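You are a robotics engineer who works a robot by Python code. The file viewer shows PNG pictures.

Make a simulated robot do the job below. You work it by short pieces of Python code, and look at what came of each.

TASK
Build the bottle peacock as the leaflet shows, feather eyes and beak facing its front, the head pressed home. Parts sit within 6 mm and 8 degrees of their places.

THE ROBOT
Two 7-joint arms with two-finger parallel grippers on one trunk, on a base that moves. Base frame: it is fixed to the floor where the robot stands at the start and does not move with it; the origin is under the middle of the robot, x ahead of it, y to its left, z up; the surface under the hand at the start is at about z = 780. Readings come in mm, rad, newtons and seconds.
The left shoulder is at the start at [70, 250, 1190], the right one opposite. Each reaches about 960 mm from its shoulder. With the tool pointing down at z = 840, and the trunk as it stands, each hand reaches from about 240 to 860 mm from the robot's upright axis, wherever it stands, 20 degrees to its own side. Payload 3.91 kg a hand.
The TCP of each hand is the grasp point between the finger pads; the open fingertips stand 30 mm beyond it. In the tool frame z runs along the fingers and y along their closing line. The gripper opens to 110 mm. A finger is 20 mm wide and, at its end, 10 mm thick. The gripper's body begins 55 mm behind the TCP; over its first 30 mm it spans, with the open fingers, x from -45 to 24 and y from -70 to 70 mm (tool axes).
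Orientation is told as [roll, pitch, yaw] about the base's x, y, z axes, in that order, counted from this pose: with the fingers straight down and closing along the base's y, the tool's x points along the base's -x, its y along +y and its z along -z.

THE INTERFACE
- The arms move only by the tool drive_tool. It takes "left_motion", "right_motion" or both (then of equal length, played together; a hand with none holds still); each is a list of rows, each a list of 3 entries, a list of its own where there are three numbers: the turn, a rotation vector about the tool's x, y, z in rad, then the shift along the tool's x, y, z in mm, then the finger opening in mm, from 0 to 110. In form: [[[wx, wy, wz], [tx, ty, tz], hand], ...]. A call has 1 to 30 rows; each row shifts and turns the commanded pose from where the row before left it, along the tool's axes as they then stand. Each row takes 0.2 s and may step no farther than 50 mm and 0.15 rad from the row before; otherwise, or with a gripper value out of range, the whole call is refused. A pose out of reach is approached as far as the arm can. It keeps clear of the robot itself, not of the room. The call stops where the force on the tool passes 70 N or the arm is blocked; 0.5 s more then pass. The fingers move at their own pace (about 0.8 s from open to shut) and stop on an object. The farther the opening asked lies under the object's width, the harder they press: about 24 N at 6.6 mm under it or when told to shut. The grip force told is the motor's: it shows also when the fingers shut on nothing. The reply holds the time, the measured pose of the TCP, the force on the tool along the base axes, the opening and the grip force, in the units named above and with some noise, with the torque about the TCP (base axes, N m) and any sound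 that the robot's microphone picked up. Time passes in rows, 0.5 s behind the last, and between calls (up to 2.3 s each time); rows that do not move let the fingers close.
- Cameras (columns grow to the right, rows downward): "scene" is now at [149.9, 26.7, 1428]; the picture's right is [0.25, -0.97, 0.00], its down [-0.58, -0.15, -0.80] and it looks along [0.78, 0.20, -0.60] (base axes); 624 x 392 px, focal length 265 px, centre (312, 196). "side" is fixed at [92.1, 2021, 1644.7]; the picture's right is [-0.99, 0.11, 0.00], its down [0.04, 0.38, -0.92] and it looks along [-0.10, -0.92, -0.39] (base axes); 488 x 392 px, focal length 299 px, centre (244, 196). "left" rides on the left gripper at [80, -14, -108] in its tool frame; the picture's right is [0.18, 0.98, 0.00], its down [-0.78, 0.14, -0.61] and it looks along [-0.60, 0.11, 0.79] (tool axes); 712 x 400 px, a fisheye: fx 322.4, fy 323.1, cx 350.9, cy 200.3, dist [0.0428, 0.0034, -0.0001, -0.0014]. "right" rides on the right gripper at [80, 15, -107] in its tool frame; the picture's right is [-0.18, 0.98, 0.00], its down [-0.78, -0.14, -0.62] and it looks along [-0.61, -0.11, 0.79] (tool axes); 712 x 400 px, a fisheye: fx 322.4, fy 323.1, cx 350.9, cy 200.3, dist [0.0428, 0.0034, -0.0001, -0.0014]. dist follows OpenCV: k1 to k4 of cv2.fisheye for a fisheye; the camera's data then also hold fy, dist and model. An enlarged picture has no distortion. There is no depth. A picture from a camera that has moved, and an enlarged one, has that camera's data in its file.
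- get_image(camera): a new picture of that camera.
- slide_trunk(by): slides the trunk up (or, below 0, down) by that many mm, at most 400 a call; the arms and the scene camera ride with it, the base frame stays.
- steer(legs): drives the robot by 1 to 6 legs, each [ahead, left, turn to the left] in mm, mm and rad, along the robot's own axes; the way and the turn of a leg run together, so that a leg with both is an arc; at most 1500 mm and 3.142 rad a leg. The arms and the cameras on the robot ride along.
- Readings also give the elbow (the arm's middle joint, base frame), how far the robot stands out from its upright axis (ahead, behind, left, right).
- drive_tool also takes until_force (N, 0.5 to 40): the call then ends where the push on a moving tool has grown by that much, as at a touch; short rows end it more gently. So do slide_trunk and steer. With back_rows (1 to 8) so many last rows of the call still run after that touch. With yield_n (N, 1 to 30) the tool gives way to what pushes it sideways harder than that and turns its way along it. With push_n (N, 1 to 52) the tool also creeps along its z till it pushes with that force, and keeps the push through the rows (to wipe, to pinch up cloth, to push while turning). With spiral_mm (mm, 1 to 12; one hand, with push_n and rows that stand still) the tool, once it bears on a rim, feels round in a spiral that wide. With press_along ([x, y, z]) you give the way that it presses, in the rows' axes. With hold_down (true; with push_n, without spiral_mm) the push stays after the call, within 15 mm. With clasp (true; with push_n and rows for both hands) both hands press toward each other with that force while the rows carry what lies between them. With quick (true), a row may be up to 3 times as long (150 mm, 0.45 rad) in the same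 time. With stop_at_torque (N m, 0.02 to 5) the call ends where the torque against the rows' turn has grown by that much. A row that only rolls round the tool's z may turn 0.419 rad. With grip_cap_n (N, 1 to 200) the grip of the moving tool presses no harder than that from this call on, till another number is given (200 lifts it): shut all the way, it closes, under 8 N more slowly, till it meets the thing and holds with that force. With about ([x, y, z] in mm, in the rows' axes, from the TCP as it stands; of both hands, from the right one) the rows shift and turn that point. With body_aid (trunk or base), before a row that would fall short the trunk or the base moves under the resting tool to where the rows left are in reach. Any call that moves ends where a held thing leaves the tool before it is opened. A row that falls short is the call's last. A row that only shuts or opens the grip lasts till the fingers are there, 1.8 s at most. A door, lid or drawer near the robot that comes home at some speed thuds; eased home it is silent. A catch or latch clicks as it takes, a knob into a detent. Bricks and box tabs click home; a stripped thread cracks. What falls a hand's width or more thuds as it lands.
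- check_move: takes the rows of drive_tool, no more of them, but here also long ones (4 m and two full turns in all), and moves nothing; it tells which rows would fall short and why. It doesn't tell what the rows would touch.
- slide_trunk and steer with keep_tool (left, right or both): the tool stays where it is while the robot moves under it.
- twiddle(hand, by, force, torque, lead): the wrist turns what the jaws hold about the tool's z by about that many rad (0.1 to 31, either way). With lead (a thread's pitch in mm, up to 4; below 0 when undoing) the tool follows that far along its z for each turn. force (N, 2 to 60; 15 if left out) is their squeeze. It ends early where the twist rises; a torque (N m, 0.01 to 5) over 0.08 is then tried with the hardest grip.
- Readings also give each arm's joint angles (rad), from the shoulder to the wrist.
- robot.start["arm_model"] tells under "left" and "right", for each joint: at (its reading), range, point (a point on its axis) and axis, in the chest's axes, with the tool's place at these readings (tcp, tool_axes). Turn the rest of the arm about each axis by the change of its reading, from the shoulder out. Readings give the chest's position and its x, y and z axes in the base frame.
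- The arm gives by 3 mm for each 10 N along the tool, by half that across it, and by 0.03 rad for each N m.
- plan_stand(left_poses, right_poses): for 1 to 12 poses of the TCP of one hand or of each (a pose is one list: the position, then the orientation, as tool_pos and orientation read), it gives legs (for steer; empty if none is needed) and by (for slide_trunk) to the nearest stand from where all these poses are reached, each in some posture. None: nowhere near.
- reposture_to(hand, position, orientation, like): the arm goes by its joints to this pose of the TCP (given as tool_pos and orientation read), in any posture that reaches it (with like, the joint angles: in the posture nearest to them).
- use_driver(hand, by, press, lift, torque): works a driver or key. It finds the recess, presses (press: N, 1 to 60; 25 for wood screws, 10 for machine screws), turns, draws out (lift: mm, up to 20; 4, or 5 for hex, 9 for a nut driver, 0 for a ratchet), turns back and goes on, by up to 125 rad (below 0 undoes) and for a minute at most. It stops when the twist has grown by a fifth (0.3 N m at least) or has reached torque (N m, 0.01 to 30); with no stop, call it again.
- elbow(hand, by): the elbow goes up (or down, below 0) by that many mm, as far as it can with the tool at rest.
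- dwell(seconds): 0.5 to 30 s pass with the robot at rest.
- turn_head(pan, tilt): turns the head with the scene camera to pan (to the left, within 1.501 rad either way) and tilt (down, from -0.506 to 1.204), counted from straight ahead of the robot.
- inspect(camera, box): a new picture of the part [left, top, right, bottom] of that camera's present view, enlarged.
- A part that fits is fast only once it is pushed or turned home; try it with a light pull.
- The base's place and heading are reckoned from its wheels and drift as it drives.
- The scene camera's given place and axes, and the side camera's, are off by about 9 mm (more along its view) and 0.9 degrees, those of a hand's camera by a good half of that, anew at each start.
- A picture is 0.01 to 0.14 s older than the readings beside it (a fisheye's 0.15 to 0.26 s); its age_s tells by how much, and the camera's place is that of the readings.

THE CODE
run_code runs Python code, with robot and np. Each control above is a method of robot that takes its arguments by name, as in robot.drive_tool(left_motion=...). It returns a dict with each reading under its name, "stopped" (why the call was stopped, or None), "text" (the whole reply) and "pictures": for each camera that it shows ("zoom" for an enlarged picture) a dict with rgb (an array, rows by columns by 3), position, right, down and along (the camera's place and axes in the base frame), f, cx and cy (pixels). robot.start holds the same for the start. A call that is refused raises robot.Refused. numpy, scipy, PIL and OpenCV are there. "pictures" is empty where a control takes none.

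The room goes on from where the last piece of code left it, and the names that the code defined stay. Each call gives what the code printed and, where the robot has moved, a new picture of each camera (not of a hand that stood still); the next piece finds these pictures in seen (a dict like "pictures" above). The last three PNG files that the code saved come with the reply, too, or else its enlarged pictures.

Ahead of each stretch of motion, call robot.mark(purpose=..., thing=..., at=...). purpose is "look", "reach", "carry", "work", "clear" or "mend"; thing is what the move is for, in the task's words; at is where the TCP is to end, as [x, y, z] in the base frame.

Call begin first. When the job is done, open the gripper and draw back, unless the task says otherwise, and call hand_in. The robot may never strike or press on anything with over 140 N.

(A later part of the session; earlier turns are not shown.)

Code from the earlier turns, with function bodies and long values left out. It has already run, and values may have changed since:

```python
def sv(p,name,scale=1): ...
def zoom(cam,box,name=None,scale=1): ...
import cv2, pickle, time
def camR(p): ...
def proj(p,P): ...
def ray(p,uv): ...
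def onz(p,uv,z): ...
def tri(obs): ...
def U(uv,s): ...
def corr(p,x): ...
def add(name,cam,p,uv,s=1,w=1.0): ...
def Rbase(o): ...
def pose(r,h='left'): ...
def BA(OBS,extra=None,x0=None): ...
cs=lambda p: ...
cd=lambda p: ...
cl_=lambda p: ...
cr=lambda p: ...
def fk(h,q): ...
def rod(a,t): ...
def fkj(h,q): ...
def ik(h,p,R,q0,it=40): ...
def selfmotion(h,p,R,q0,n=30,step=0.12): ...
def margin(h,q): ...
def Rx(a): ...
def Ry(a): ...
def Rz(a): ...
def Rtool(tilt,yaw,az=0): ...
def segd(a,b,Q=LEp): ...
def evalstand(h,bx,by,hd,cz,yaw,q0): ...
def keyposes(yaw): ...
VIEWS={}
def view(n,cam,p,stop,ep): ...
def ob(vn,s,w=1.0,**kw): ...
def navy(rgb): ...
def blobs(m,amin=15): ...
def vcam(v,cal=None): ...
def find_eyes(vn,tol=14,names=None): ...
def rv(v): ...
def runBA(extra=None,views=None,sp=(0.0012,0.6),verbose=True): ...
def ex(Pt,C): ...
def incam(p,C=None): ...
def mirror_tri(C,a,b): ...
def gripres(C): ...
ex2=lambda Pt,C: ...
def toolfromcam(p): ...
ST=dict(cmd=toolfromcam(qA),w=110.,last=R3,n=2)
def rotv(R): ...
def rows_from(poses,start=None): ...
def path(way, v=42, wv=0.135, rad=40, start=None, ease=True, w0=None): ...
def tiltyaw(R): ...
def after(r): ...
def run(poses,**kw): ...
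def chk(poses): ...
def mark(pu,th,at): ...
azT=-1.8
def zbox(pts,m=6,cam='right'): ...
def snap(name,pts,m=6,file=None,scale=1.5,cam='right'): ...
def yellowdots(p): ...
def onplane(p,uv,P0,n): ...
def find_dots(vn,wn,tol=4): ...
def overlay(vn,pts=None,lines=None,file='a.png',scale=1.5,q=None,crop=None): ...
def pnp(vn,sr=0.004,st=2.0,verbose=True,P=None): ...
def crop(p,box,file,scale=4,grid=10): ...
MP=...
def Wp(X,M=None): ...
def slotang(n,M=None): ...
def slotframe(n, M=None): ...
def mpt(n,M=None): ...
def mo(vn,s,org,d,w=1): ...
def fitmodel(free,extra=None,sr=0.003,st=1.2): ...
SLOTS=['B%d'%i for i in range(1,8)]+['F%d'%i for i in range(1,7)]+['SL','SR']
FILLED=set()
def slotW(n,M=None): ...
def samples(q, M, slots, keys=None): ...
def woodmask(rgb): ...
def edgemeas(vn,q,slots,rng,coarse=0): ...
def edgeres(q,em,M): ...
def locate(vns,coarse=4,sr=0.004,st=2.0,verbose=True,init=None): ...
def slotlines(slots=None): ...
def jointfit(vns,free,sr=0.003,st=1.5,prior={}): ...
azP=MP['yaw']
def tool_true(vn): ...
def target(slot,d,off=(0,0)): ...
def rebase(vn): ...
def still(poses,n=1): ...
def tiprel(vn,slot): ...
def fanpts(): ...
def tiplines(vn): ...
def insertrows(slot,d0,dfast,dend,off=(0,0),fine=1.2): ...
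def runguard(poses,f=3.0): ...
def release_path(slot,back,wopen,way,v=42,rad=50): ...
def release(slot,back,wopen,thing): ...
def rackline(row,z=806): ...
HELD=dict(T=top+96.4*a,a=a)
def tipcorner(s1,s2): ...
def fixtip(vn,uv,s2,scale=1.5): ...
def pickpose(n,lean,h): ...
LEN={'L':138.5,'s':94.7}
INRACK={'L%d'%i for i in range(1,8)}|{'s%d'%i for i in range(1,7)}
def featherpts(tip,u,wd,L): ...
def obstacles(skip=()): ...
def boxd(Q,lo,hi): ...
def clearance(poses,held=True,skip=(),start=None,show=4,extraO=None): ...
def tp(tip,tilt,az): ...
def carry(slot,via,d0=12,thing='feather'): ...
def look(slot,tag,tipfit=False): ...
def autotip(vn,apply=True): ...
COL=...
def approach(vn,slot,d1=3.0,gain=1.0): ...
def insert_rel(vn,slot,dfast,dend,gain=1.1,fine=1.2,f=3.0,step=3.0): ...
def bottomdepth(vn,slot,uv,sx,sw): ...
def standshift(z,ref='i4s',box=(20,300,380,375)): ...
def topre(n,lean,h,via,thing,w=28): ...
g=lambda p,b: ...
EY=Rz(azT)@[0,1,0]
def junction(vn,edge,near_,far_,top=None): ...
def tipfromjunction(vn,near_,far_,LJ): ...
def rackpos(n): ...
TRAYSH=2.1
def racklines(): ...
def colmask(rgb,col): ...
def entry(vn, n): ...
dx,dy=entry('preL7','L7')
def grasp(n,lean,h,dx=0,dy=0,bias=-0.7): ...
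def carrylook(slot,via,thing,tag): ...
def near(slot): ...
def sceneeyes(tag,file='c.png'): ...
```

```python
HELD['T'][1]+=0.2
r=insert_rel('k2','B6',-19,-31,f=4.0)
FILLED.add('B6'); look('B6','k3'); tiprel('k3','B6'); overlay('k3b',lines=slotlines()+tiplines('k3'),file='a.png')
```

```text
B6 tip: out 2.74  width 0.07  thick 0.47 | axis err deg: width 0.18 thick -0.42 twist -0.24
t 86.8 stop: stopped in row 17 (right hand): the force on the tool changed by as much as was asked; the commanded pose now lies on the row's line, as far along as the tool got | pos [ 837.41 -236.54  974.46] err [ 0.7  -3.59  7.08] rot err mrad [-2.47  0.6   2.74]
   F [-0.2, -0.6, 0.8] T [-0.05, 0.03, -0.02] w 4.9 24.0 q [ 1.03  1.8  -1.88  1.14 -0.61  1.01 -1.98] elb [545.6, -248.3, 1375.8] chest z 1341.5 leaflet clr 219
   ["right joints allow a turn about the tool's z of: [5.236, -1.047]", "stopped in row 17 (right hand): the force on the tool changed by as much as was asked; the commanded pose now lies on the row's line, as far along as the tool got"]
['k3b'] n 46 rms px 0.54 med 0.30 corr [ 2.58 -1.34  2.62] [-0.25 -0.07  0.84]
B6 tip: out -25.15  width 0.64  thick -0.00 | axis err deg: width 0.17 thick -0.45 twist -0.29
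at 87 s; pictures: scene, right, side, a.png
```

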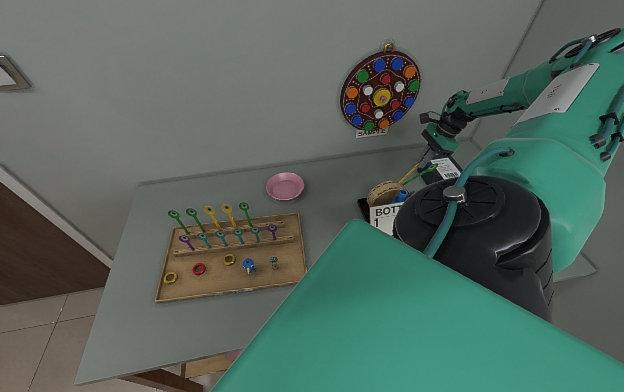

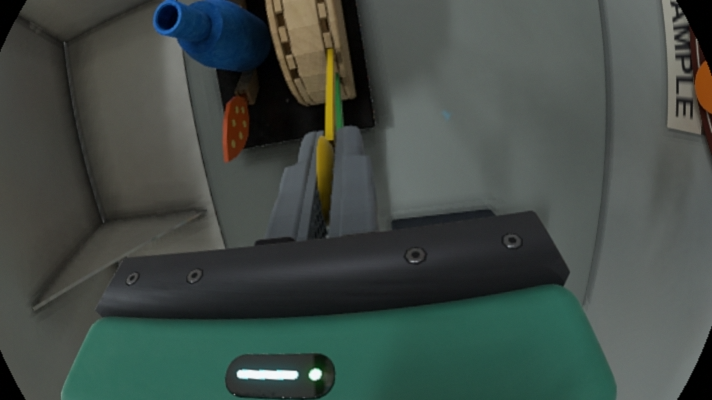

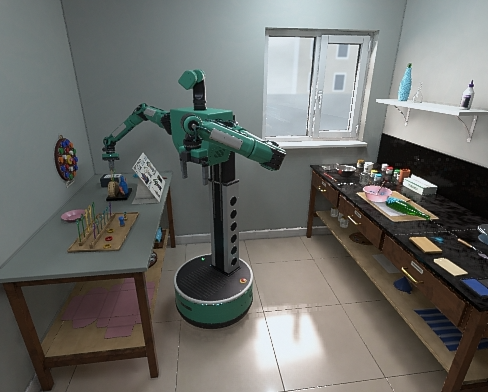

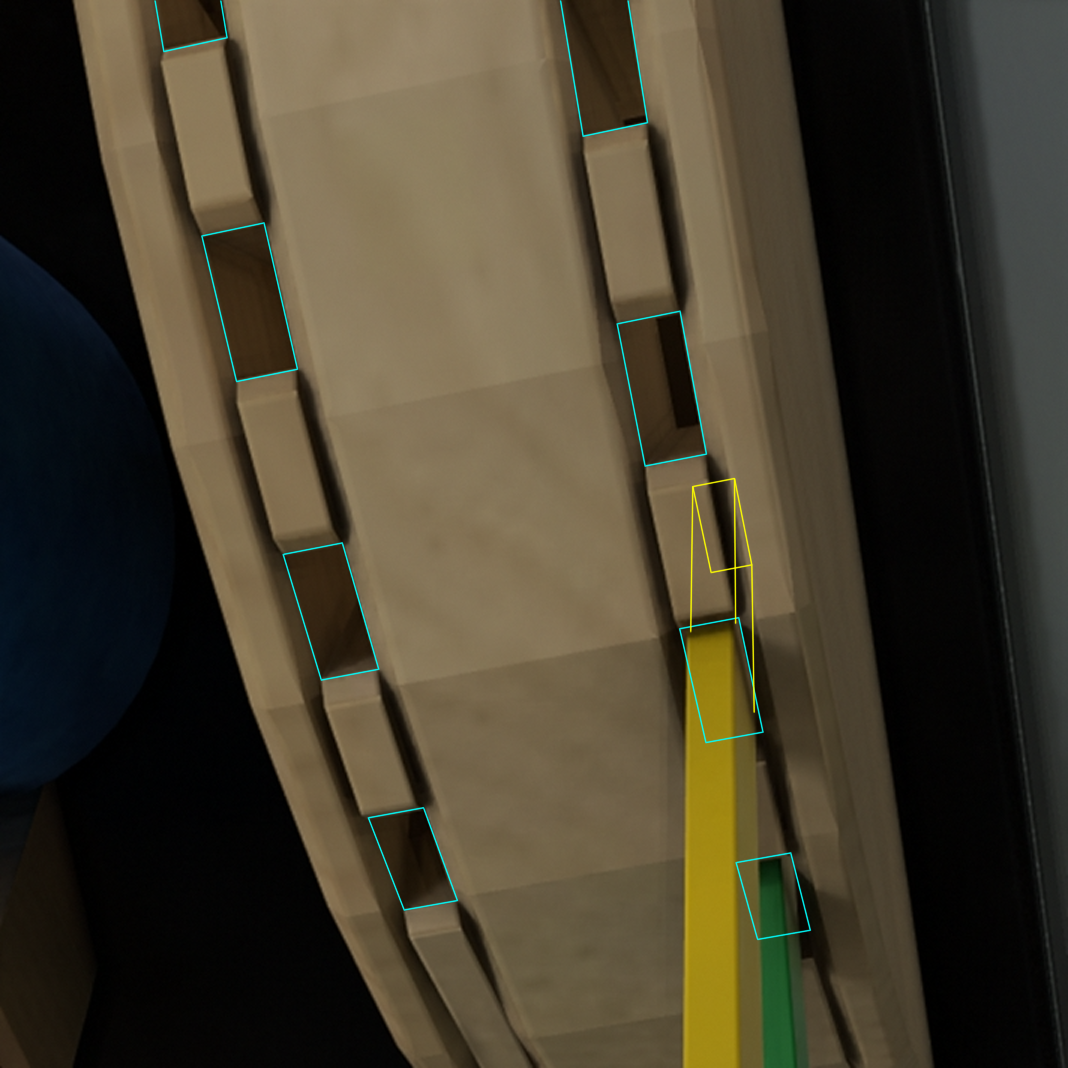

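```python
DEPTH={'B':25.,'F':25.}
def fetch(n,lean,h,via,thing):
    r=topre(n,lean,h,via,thing)
    if not r or r['stopped']: return False
    dx,dy=entry('pre'+n,n)
    if abs(dx)>5 or abs(dy)>4 or (dx==0 and dy==0): print('check picture'); return False
    return grasp(n,lean,h,dx,dy,bias=0.2)
def finish(slot,tag,thing):
    mark('work',thing,target(slot,-DEPTH[slot[0]])[0])
    approach(tag,slot); t2=tag+'x'; look(slot,t2); autotip(t2); rel=tiprel(t2,slot); overlay(t2,lines=slotlines([slot])+tiplines(t2),file='a.png')
    if np.hypot(rel[1],rel[2])>1.6 or rel[0]<1.0: print('check before inserting'); return None
    return push(slot,t2)
def push(slot,t2):
    r=insert_rel(t2,slot,-20,-30,f=4.0); t3=t2+'y'
    FILLED.add(slot); look(slot,t3); rel=tiprel(t3,slot); overlay(t3+'b',lines=slotlines()+tiplines(t3),file='b.png'); ST['tag']=t3
    return rel
rebase('k3'); release('B6',62,18,'long yellow feather')
if fetch('L5',5,5,[([828,-215,1075],Rtool(-14,-90,azP),22),([800,280,1050],Rtool(4,-90,azT),28)],'long green feather'):
    p0,R0=ST['cmd']; tip0=p0+R0@HELD['T']
    carrylook('B5',[tp(tip0+[6,-25,110],0,azT),tp([828,-90,950],-10,azP)],'long green feather','l5')
```

```text
t 88.2 stop: None | pos [ 838.48 -270.96 1024.74] err [ 0.13  0.06 -0.22] rot err mrad [-0.96  2.37  3.08]
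   F [0.0, -0.8, -0.4] T [-0.02, 0.0, -0.01] w 18.0 0.1 q [ 1.02  1.86 -1.78  1.09 -0.65  1.14 -1.99] elb [529.8, -257.1, 1388.7] chest z 1342.0 leaflet clr 250
   ["right joints allow a turn about the tool's z of: [5.585, -1.047]"]
clearance [(17.2, ('tip-', 'L5'), 18), (18.4, ('tip-', 'B6'), 0), (19.6, ('tip+', 'B6'), 0), (23.3, ('tip+', 'L5'), 18)]
t 93.0 stop: None | pos [787.89 367.   988.27] err [-1.14  1.65 -0.78] rot err mrad [-2.04  0.63  0.42]
   F [-0.4, -0.3, -0.2] T [-0.01, 0.03, 0.01] w 27.7 0.0 q [ 0.94  0.87 -1.06  1.58 -1.98  1.66 -0.18] elb [691.8, 24.2, 1189.7] chest z 1341.4 leaflet clr 162
   ["right joints allow a turn about the tool's z of: [3.491, -2.793]"]
L5 slot offset [ 0.82 -1.78]
t 94.8 stop: None | pos [792.83 358.36 930.87] err [0.45 0.1  2.59] rot err mrad [-5.38  0.87  1.17]
   F [-1.2, 0.1, 0.6] T [0.03, 0.11, 0.01] w 4.6 23.9 q [ 0.87  0.85 -1.09  1.5  -2.03  1.55 -0.22] elb [683.2, 21.0, 1168.8] chest z 1341.4 leaflet clr 142
   ["right joints allow a turn about the tool's z of: [3.665, -2.793]"]
L5 slot offset [ 0.7  -0.72]
y off -0.69
held {'T': array([ 14.01,  -0.5 , 145.4 ]), 'a': array([0.09, 0.  , 1.  ]), 'n': 'L5'}
23
clearance [(10.4, ('part', 'fan'), 20), (20.3, ('part', 'B6'), 20), (22.8, ('part', 'L4'), 2), (27.7, ('fin-', 'L4'), 0)]
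t 100.3 stop: None | pos [ 835.21 -201.27 1028.33] err [ 1.28 -1.4  -5.15] rot err mrad [ 3.76 -3.65 -0.27]
   F [-0.4, -0.1, 0.4] T [0.01, 0.0, 0.02] w 4.6 24.3 q [ 0.88  1.92 -1.58  1.4  -0.93  0.97 -1.64] elb [524.0, -258.2, 1419.2] chest z 1342.0 leaflet clr 259
   ["right joints allow a turn about the tool's z of: [5.76, -1.396]"]
['l5b'] n 60 rms px 0.65 med 0.28 corr [-0.63 -2.73 -1.17] [0.97 0.81 0.55]
tip shift w 0.41 y 0.03, fit px 0.5
B5 tip: out 7.74  width -3.08  thick 1.82 | axis err deg: width 0.20 thick 0.05 twist -0.01
at 100 s; pictures: scene, right, side, a.png, b.png
```

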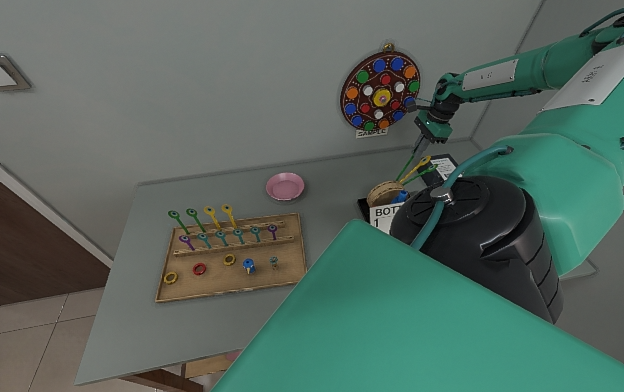

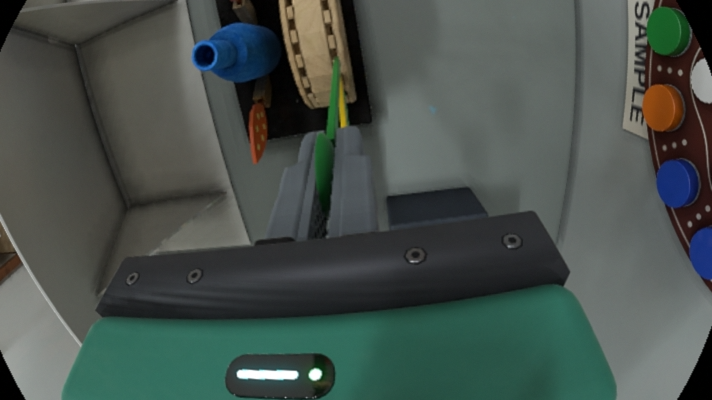

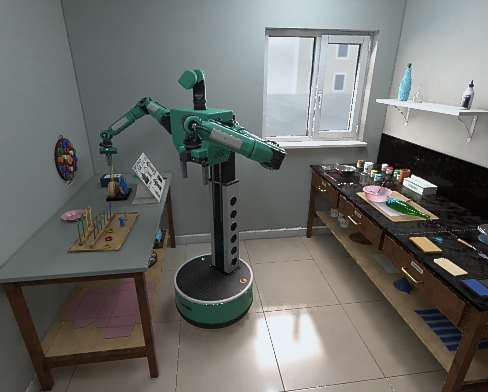

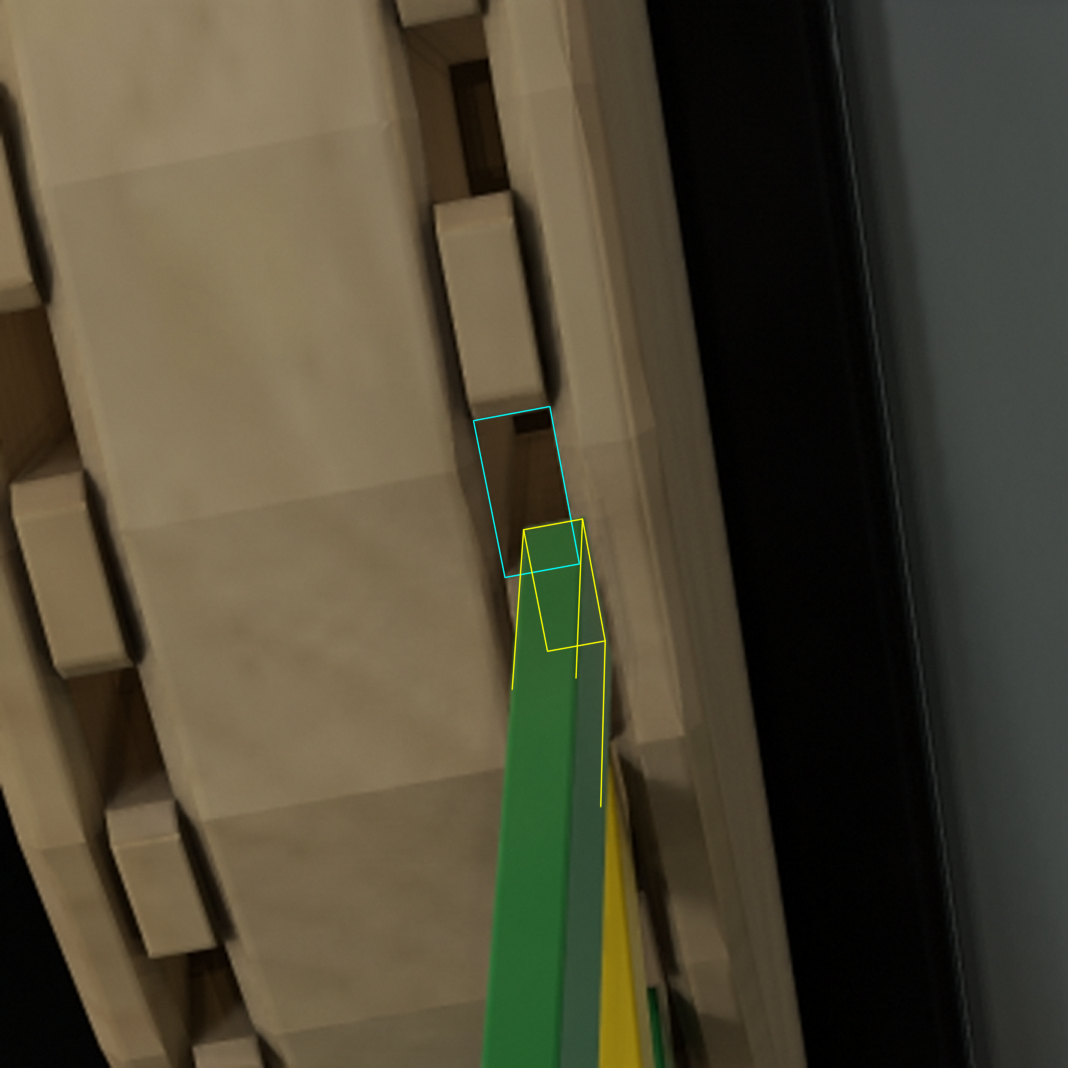

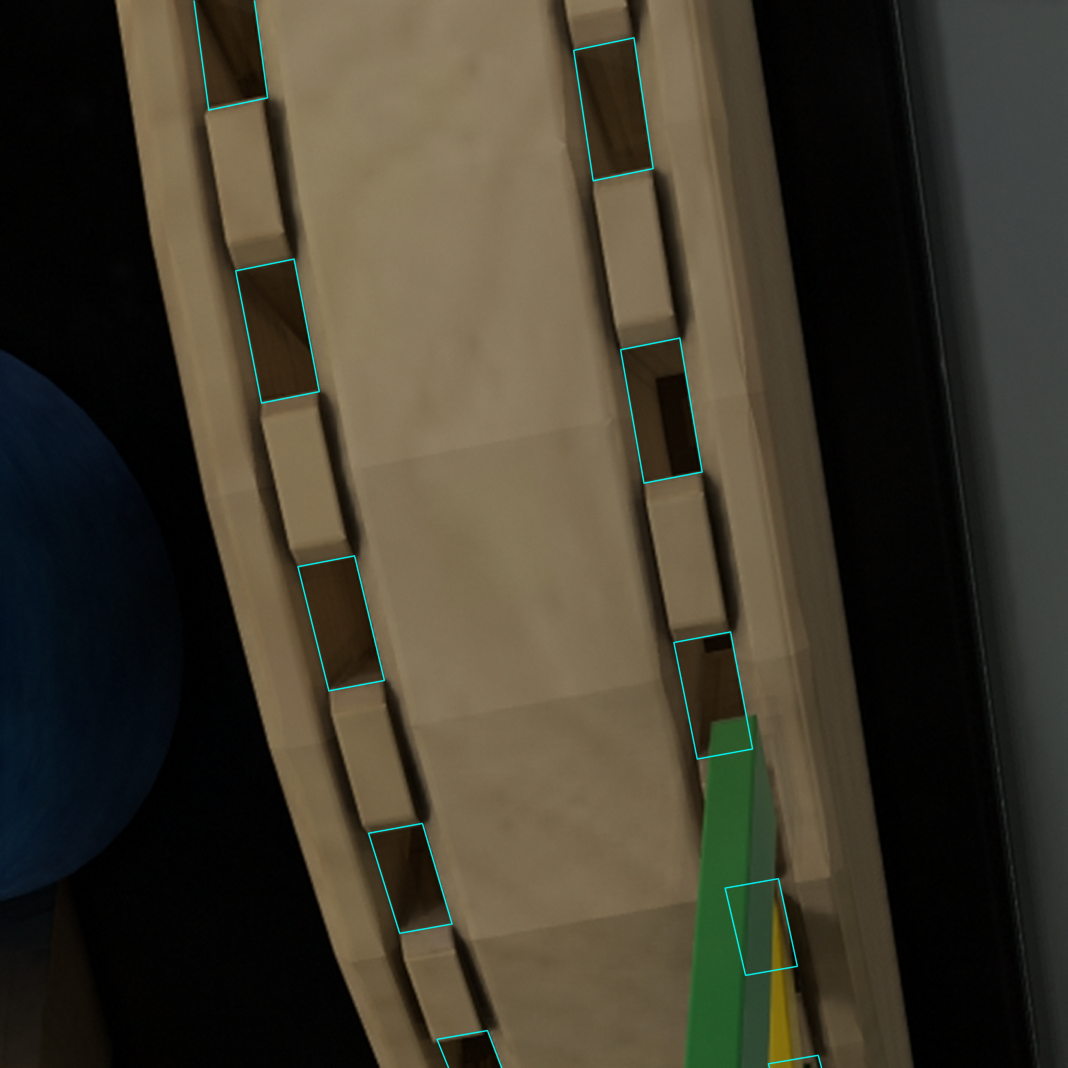

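```python
finish('B5','l5','long green feather')
```

```text
B5 tip: out 7.74  width -3.08  thick 1.82 | axis err deg: width 0.20 thick 0.05 twist -0.01
t 101.2 stop: None | pos [ 832.77 -196.23 1025.52] err [-0.92  1.9   0.91] rot err mrad [-0.9  -1.29  1.46]
   F [0.1, 0.3, 0.2] T [0.03, 0.02, 0.05] w 4.6 24.0 q [ 0.88  1.92 -1.58  1.41 -0.93  0.96 -1.63] elb [524.0, -258.2, 1419.2] chest z 1342.0 leaflet clr 256
   ["right joints allow a turn about the tool's z of: [5.76, -1.396]"]
['l5xb'] n 66 rms px 0.53 med 0.29 corr [-0.77 -2.82  0.72] [0.07 0.54 0.8 ]
tip shift w 0.05 y 0.02, fit px 0.5
B5 tip: out 3.16  width 1.02  thick -1.40 | axis err deg: width 0.12 thick -0.00 twist -0.05
check before inserting
at 101 s; pictures: scene, right, side, a.png
```

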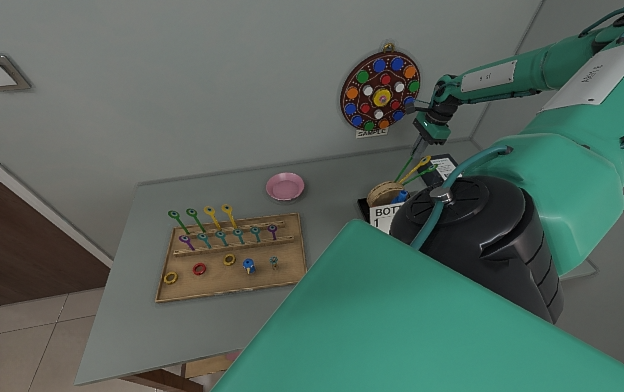

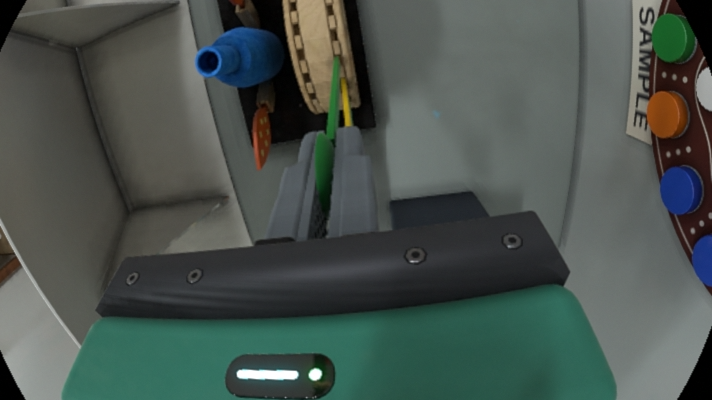

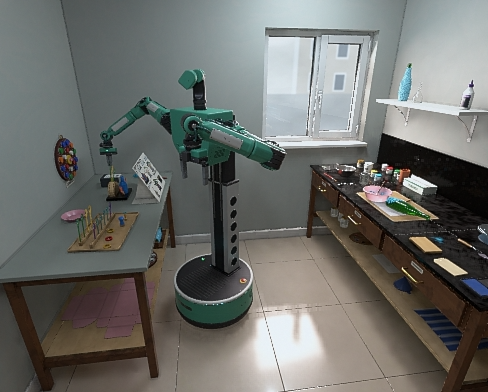

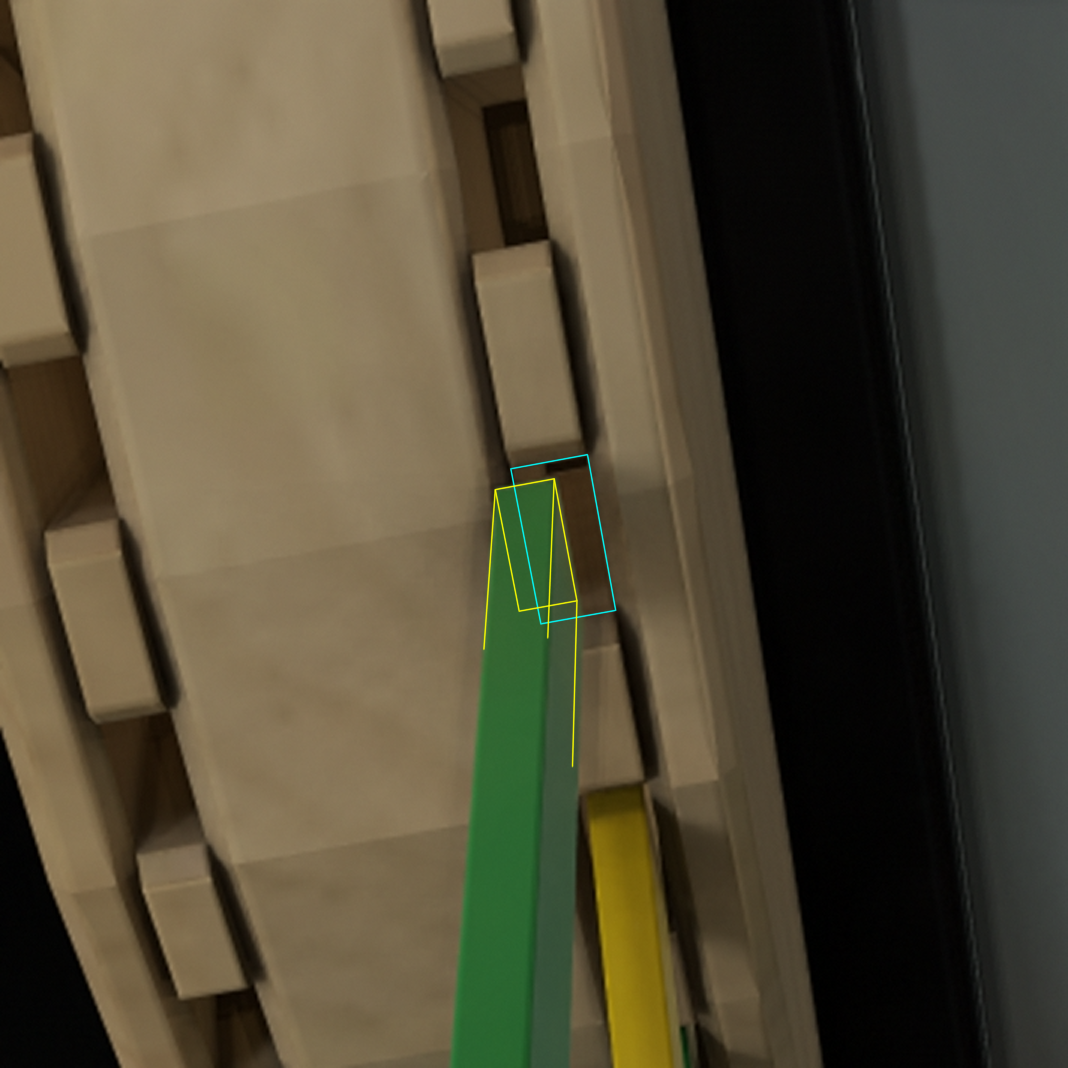

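```python
def push(slot,t2,gain=1.0):
    r=insert_rel(t2,slot,-20,-30,f=4.0,gain=gain); t3=t2+'y'
    FILLED.add(slot); look(slot,t3); rel=tiprel(t3,slot); overlay(t3+'b',lines=slotlines()+tiplines(t3),file='b.png'); ST['tag']=t3
    return rel
push('B5','l5x',0.9)
```

```text
B5 tip: out 3.16  width 1.02  thick -1.40 | axis err deg: width 0.12 thick -0.00 twist -0.05
t 105.4 stop: stopped in row 19 (right hand): the force on the tool changed by as much as was asked; the commanded pose now lies on the row's line, as far along as the tool got | pos [ 832.19 -189.96  997.27] err [-1.07 -1.96  4.91] rot err mrad [ 5.15 -1.21  0.9 ]
   F [-0.1, -0.6, -0.2] T [-0.11, 0.02, 0.0] w 4.6 23.6 q [ 0.87  1.87 -1.63  1.4  -0.91  0.9  -1.64] elb [534.9, -252.3, 1406.1] chest z 1341.9 leaflet clr 239
   ["right joints allow a turn about the tool's z of: [5.76, -1.396]", "stopped in row 19 (right hand): the force on the tool changed by as much as was asked; the commanded pose now lies on the row's line, as far along as the tool got"]
['l5xyb'] n 61 rms px 0.50 med 0.27 corr [-0.42 -2.86 -0.98] [ 1.26 -0.36 -0.11]
B5 tip: out -25.63  width 0.61  thick -0.61 | axis err deg: width 0.41 thick -0.10 twist -0.05
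at 105 s; pictures: scene, right, side, b.png
```

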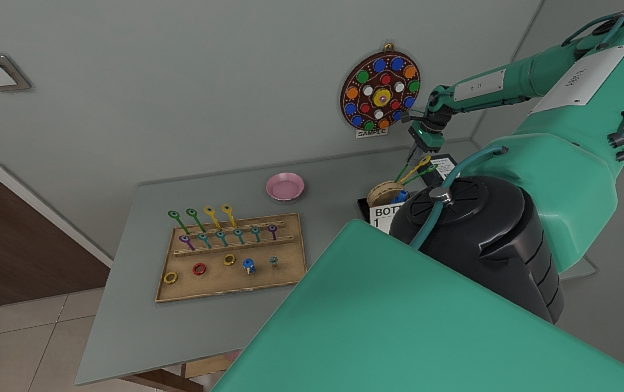

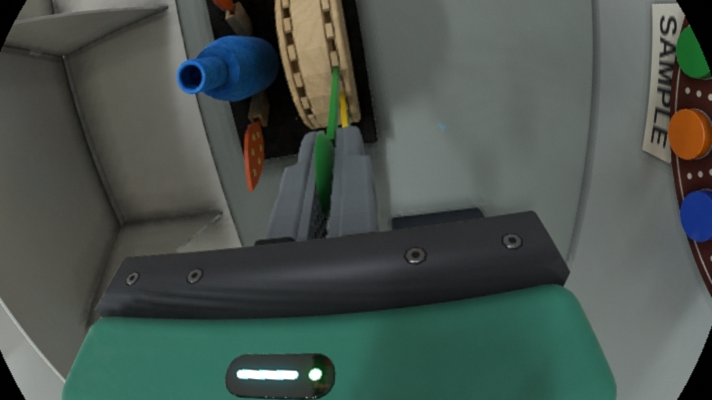

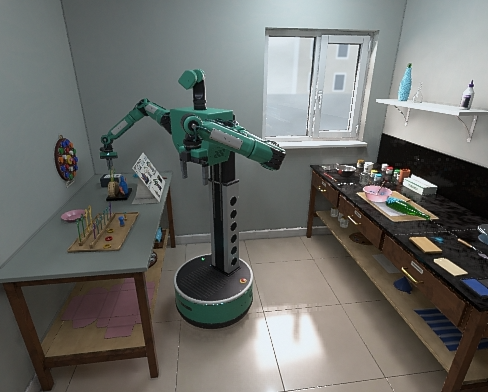

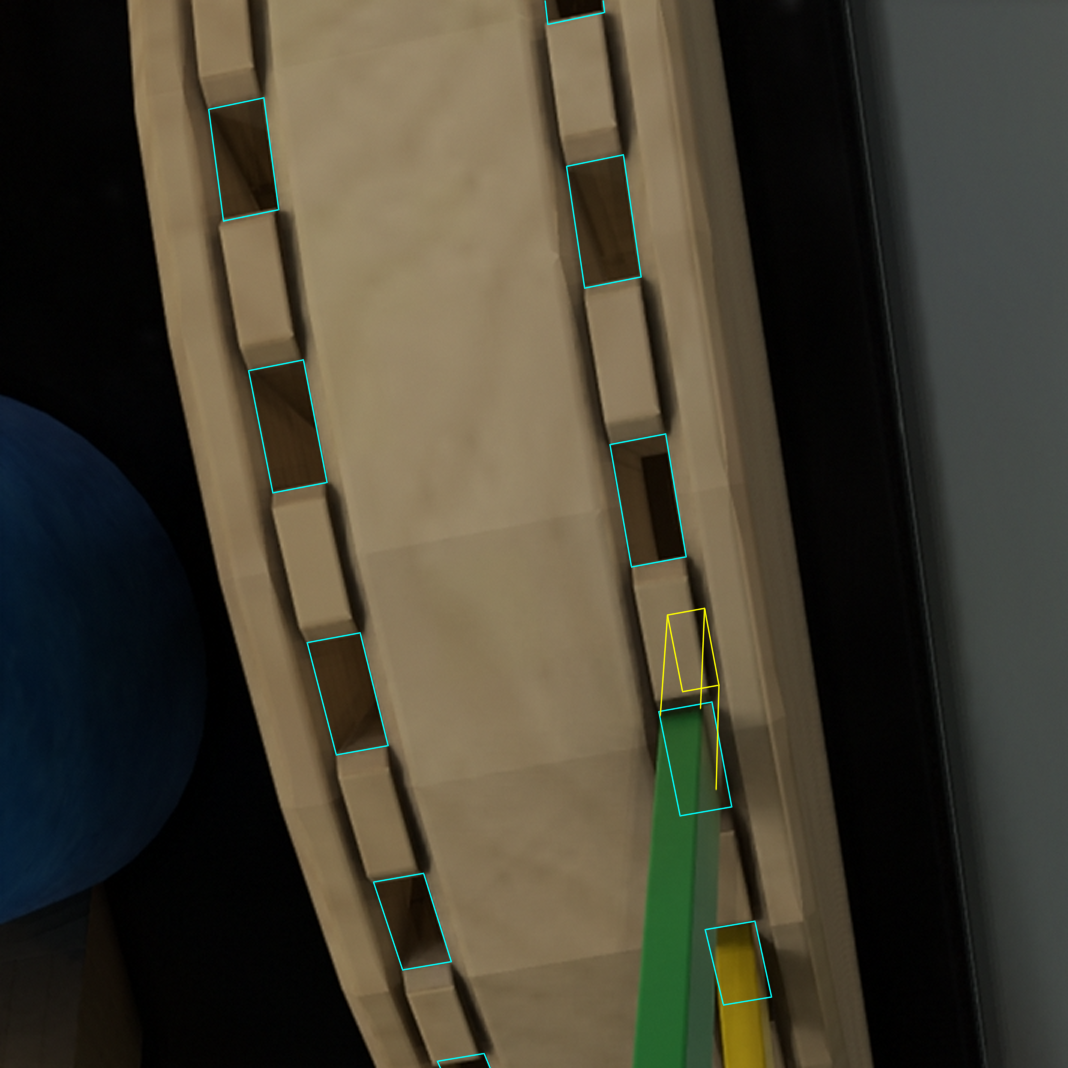

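```python
def carrylook(slot,via,thing,tag):
    r=carry(slot,via,d0=15,thing=thing)
    if r:
        look(slot,tag); autotip(tag); tiprel(tag,slot); overlay(tag,lines=slotlines([slot])+tiplines(tag),file='a.png'); overlay(tag+'b',lines=slotlines(),file='b.png')
    return r
rebase(ST['tag']); release('B5',62,18,'long green feather')
if fetch('L4',0,5,[([828,-160,1085],Rtool(-8,-90,azP),22),([800,330,1050],Rtool(0,-90,azT),28)],'long yellow feather'):
    p0,R0=ST['cmd']; tip0=p0+R0@HELD['T']
    carrylook('B4',[tp(tip0+[6,-25,110],0,azT),tp([828,-80,955],0,azP)],'long yellow feather','l4')
```

```text
t 107.1 stop: None | pos [ 831.66 -207.09 1057.37] err [-2.17  0.79  0.86] rot err mrad [-3.53 -2.97  0.05]
   F [1.4, 0.1, -0.2] T [0.0, 0.03, 0.03] w 17.9 0.0 q [ 0.86  1.96 -1.53  1.41 -0.93  1.02 -1.64] elb [511.3, -260.0, 1432.2] chest z 1342.0 leaflet clr 278
   ["right joints allow a turn about the tool's z of: [5.76, -1.396]"]
clearance [(17.1, ('tip-', 'L4'), 16), (20.5, ('tip+', 'B5'), 0), (20.9, ('tip-', 'B5'), 0), (23.2, ('tip+', 'L4'), 16)]
t 111.7 stop: None | pos [789.96 410.88 985.34] err [-0.27 -0.72 -3.96] rot err mrad [-2.27 -8.3  -1.47]
   F [0.4, 0.3, 0.6] T [0.01, -0.02, -0.02] w 27.9 0.1 q [ 0.95  0.8  -1.06  1.52 -2.    1.59 -0.18] elb [690.9, 51.3, 1178.3] chest z 1340.3 leaflet clr 157
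   ["right joints allow a turn about the tool's z of: [3.491, -2.793]"]
L4 slot offset [ 0.86 -0.25]
t 113.3 stop: None | pos [793.94 411.12 929.45] err [ 0.14 -0.23  1.15] rot err mrad [-1.12  3.59 -2.15]
   F [-0.3, 0.2, 1.0] T [-0.01, 0.01, -0.01] w 4.6 24.7 q [ 0.9   0.76 -1.09  1.43 -2.03  1.49 -0.22] elb [683.7, 52.7, 1162.5] chest z 1340.3 leaflet clr 139
   ["right joints allow a turn about the tool's z of: [3.665, -2.793]"]
L4 slot offset [ 0.9  -0.65]
y off 0.21
held {'T': array([  0.  ,  -0.5 , 144.65]), 'a': array([0., 0., 1.]), 'n': 'L4'}
22
clearance [(13.5, ('part', 'fan'), 19), (21.1, ('part', 'B5'), 19), (22.7, ('part', 'L3'), 2), (26.4, ('fin-', 'L3'), 0)]
t 118.5 stop: None | pos [ 833.19 -129.55 1044.83] err [ 1.94  3.45 -0.3 ] rot err mrad [ 3.2  -1.3   2.82]
   F [0.4, -0.5, 0.2] T [0.0, 0.03, -0.05] w 4.6 23.5 q [ 0.69  1.91 -1.3   1.63 -1.29  0.99 -1.19] elb [533.7, -242.8, 1435.9] chest z 1340.7 leaflet clr 278
   ["right joints allow a turn about the tool's z of: [5.76, -1.745]"]
['l4b'] n 63 rms px 0.51 med 0.21 corr [ 0.24  0.86 -1.5 ] [ 0.57 -0.18  0.87]
tip shift w 0.38 y 0.25, fit px 1.1
B4 tip: out 13.89  width 3.75  thick 3.10 | axis err deg: width 0.20 thick 0.07 twist 0.26
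at 119 s; pictures: scene, right, side, a.png, b.png
```

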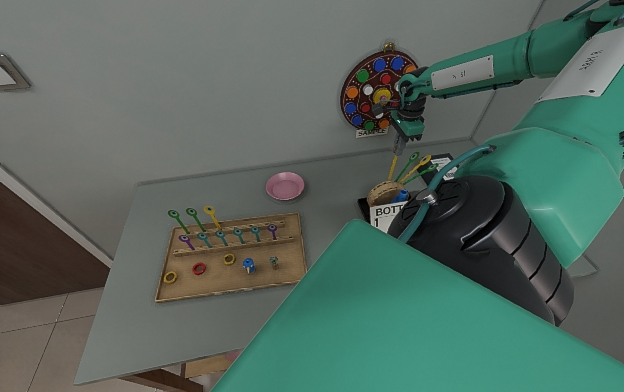

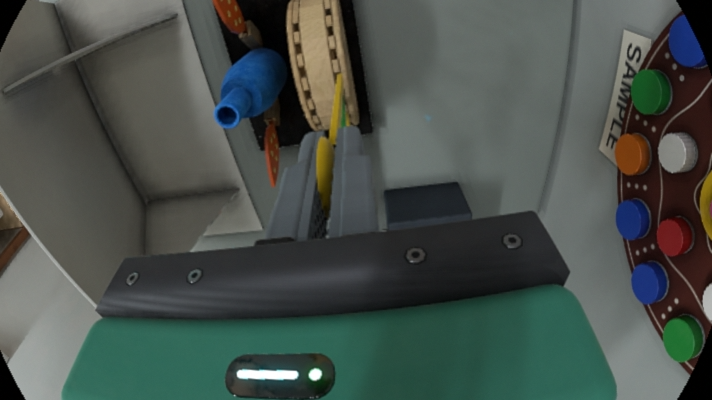

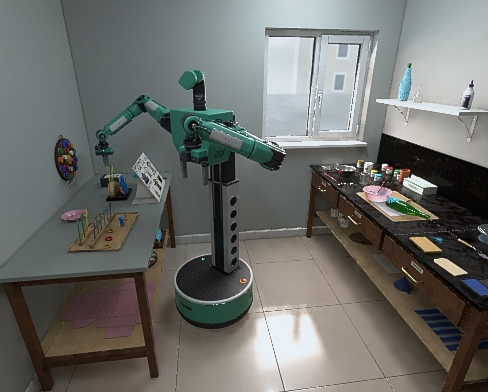

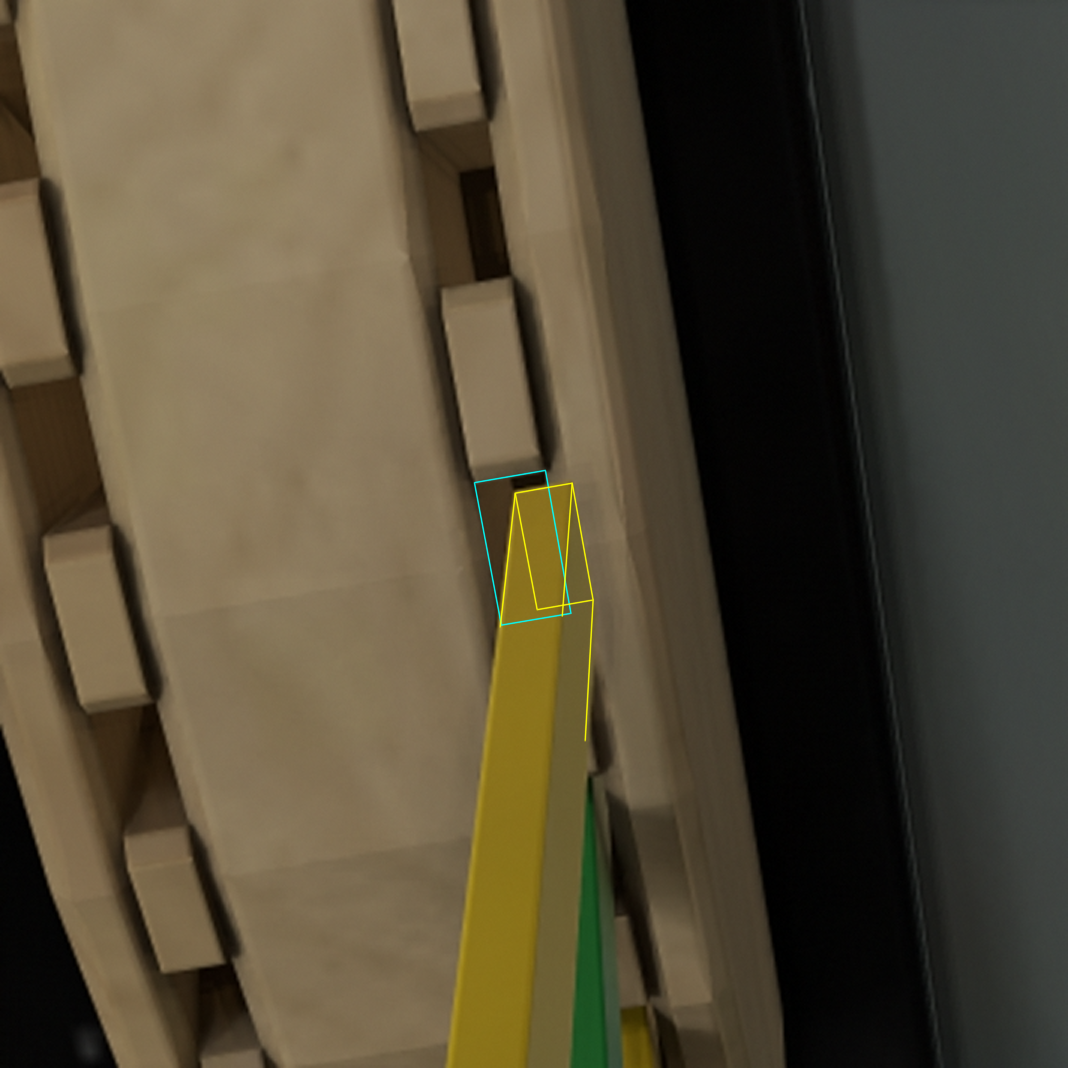

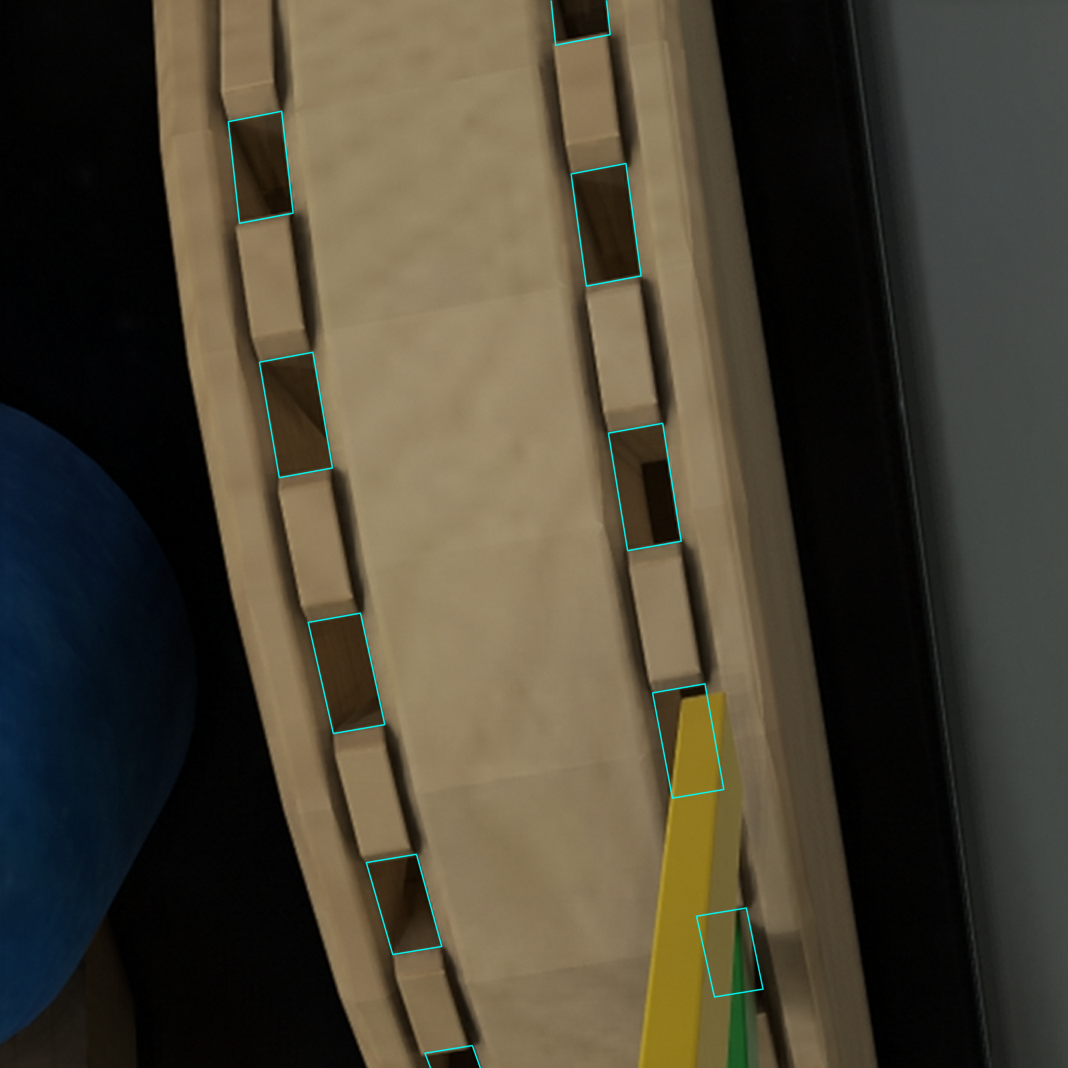

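```python
def finish(slot,tag,thing):
    mark('work',thing,target(slot,-DEPTH[slot[0]])[0])
    approach(tag,slot,d1=3.5); t2=tag+'x'; look(slot,t2); autotip(t2); rel=tiprel(t2,slot); overlay(t2,lines=slotlines([slot])+tiplines(t2),file='a.png')
    if np.hypot(rel[1],rel[2])>2.2 or rel[0]<1.0: print('check before inserting'); return None
    return push(slot,t2,0.95)
finish('B4','l4','long yellow feather')
```

```text
B4 tip: out 13.89  width 3.75  thick 3.10 | axis err deg: width 0.20 thick 0.07 twist 0.26
t 119.4 stop: None | pos [ 830.24 -133.34 1034.82] err [-0.62  0.54  1.2 ] rot err mrad [ 1.07 -0.02  1.67]
   F [0.7, 0.6, 0.0] T [0.0, 0.01, -0.01] w 4.6 23.3 q [ 0.68  1.91 -1.32  1.62 -1.29  0.96 -1.2 ] elb [537.2, -241.1, 1433.4] chest z 1340.7 leaflet clr 269
   ["right joints allow a turn about the tool's z of: [5.76, -1.745]"]
['l4xb'] n 68 rms px 0.72 med 0.23 corr [-1.53 -2.35  0.6 ] [ 0.3   0.91 -1.03]
tip shift w 0.01 y 0.13, fit px 0.5
B4 tip: out 6.19  width 0.32  thick -0.75 | axis err deg: width 0.18 thick -0.02 twist 0.24
B4 tip: out 6.19  width 0.32  thick -0.75 | axis err deg: width 0.18 thick -0.02 twist 0.24
t 123.2 stop: stopped in row 17 (right hand): the force on the tool changed by as much as was asked; the commanded pose now lies on the row's line, as far along as the tool got | pos [ 829.87 -135.19 1008.31] err [-1.06 -1.34  8.99] rot err mrad [-0.33  3.43 -0.92]
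   F [0.4, 0.6, 0.3] T [0.11, -0.02, -0.03] w 4.6 23.8 q [ 0.66  1.87 -1.36  1.59 -1.29  0.91 -1.2 ] elb [549.8, -238.3, 1421.3] chest z 1340.6 leaflet clr 252
   ["right joints allow a turn about the tool's z of: [5.76, -1.745]", "stopped in row 17 (right hand): the force on the tool changed by as much as was asked; the commanded pose now lies on the row's line, as far along as the tool got"]
['l4xyb'] n 63 rms px 0.81 med 0.27 corr [-0.75  1.52 -0.15] [ 0.72 -2.07  0.01]
B4 tip: out -23.04  width -0.08  thick -0.37 | axis err deg: width 0.12 thick -0.17 twist 0.25
at 123 s; pictures: scene, right, side, a.png, b.png
```

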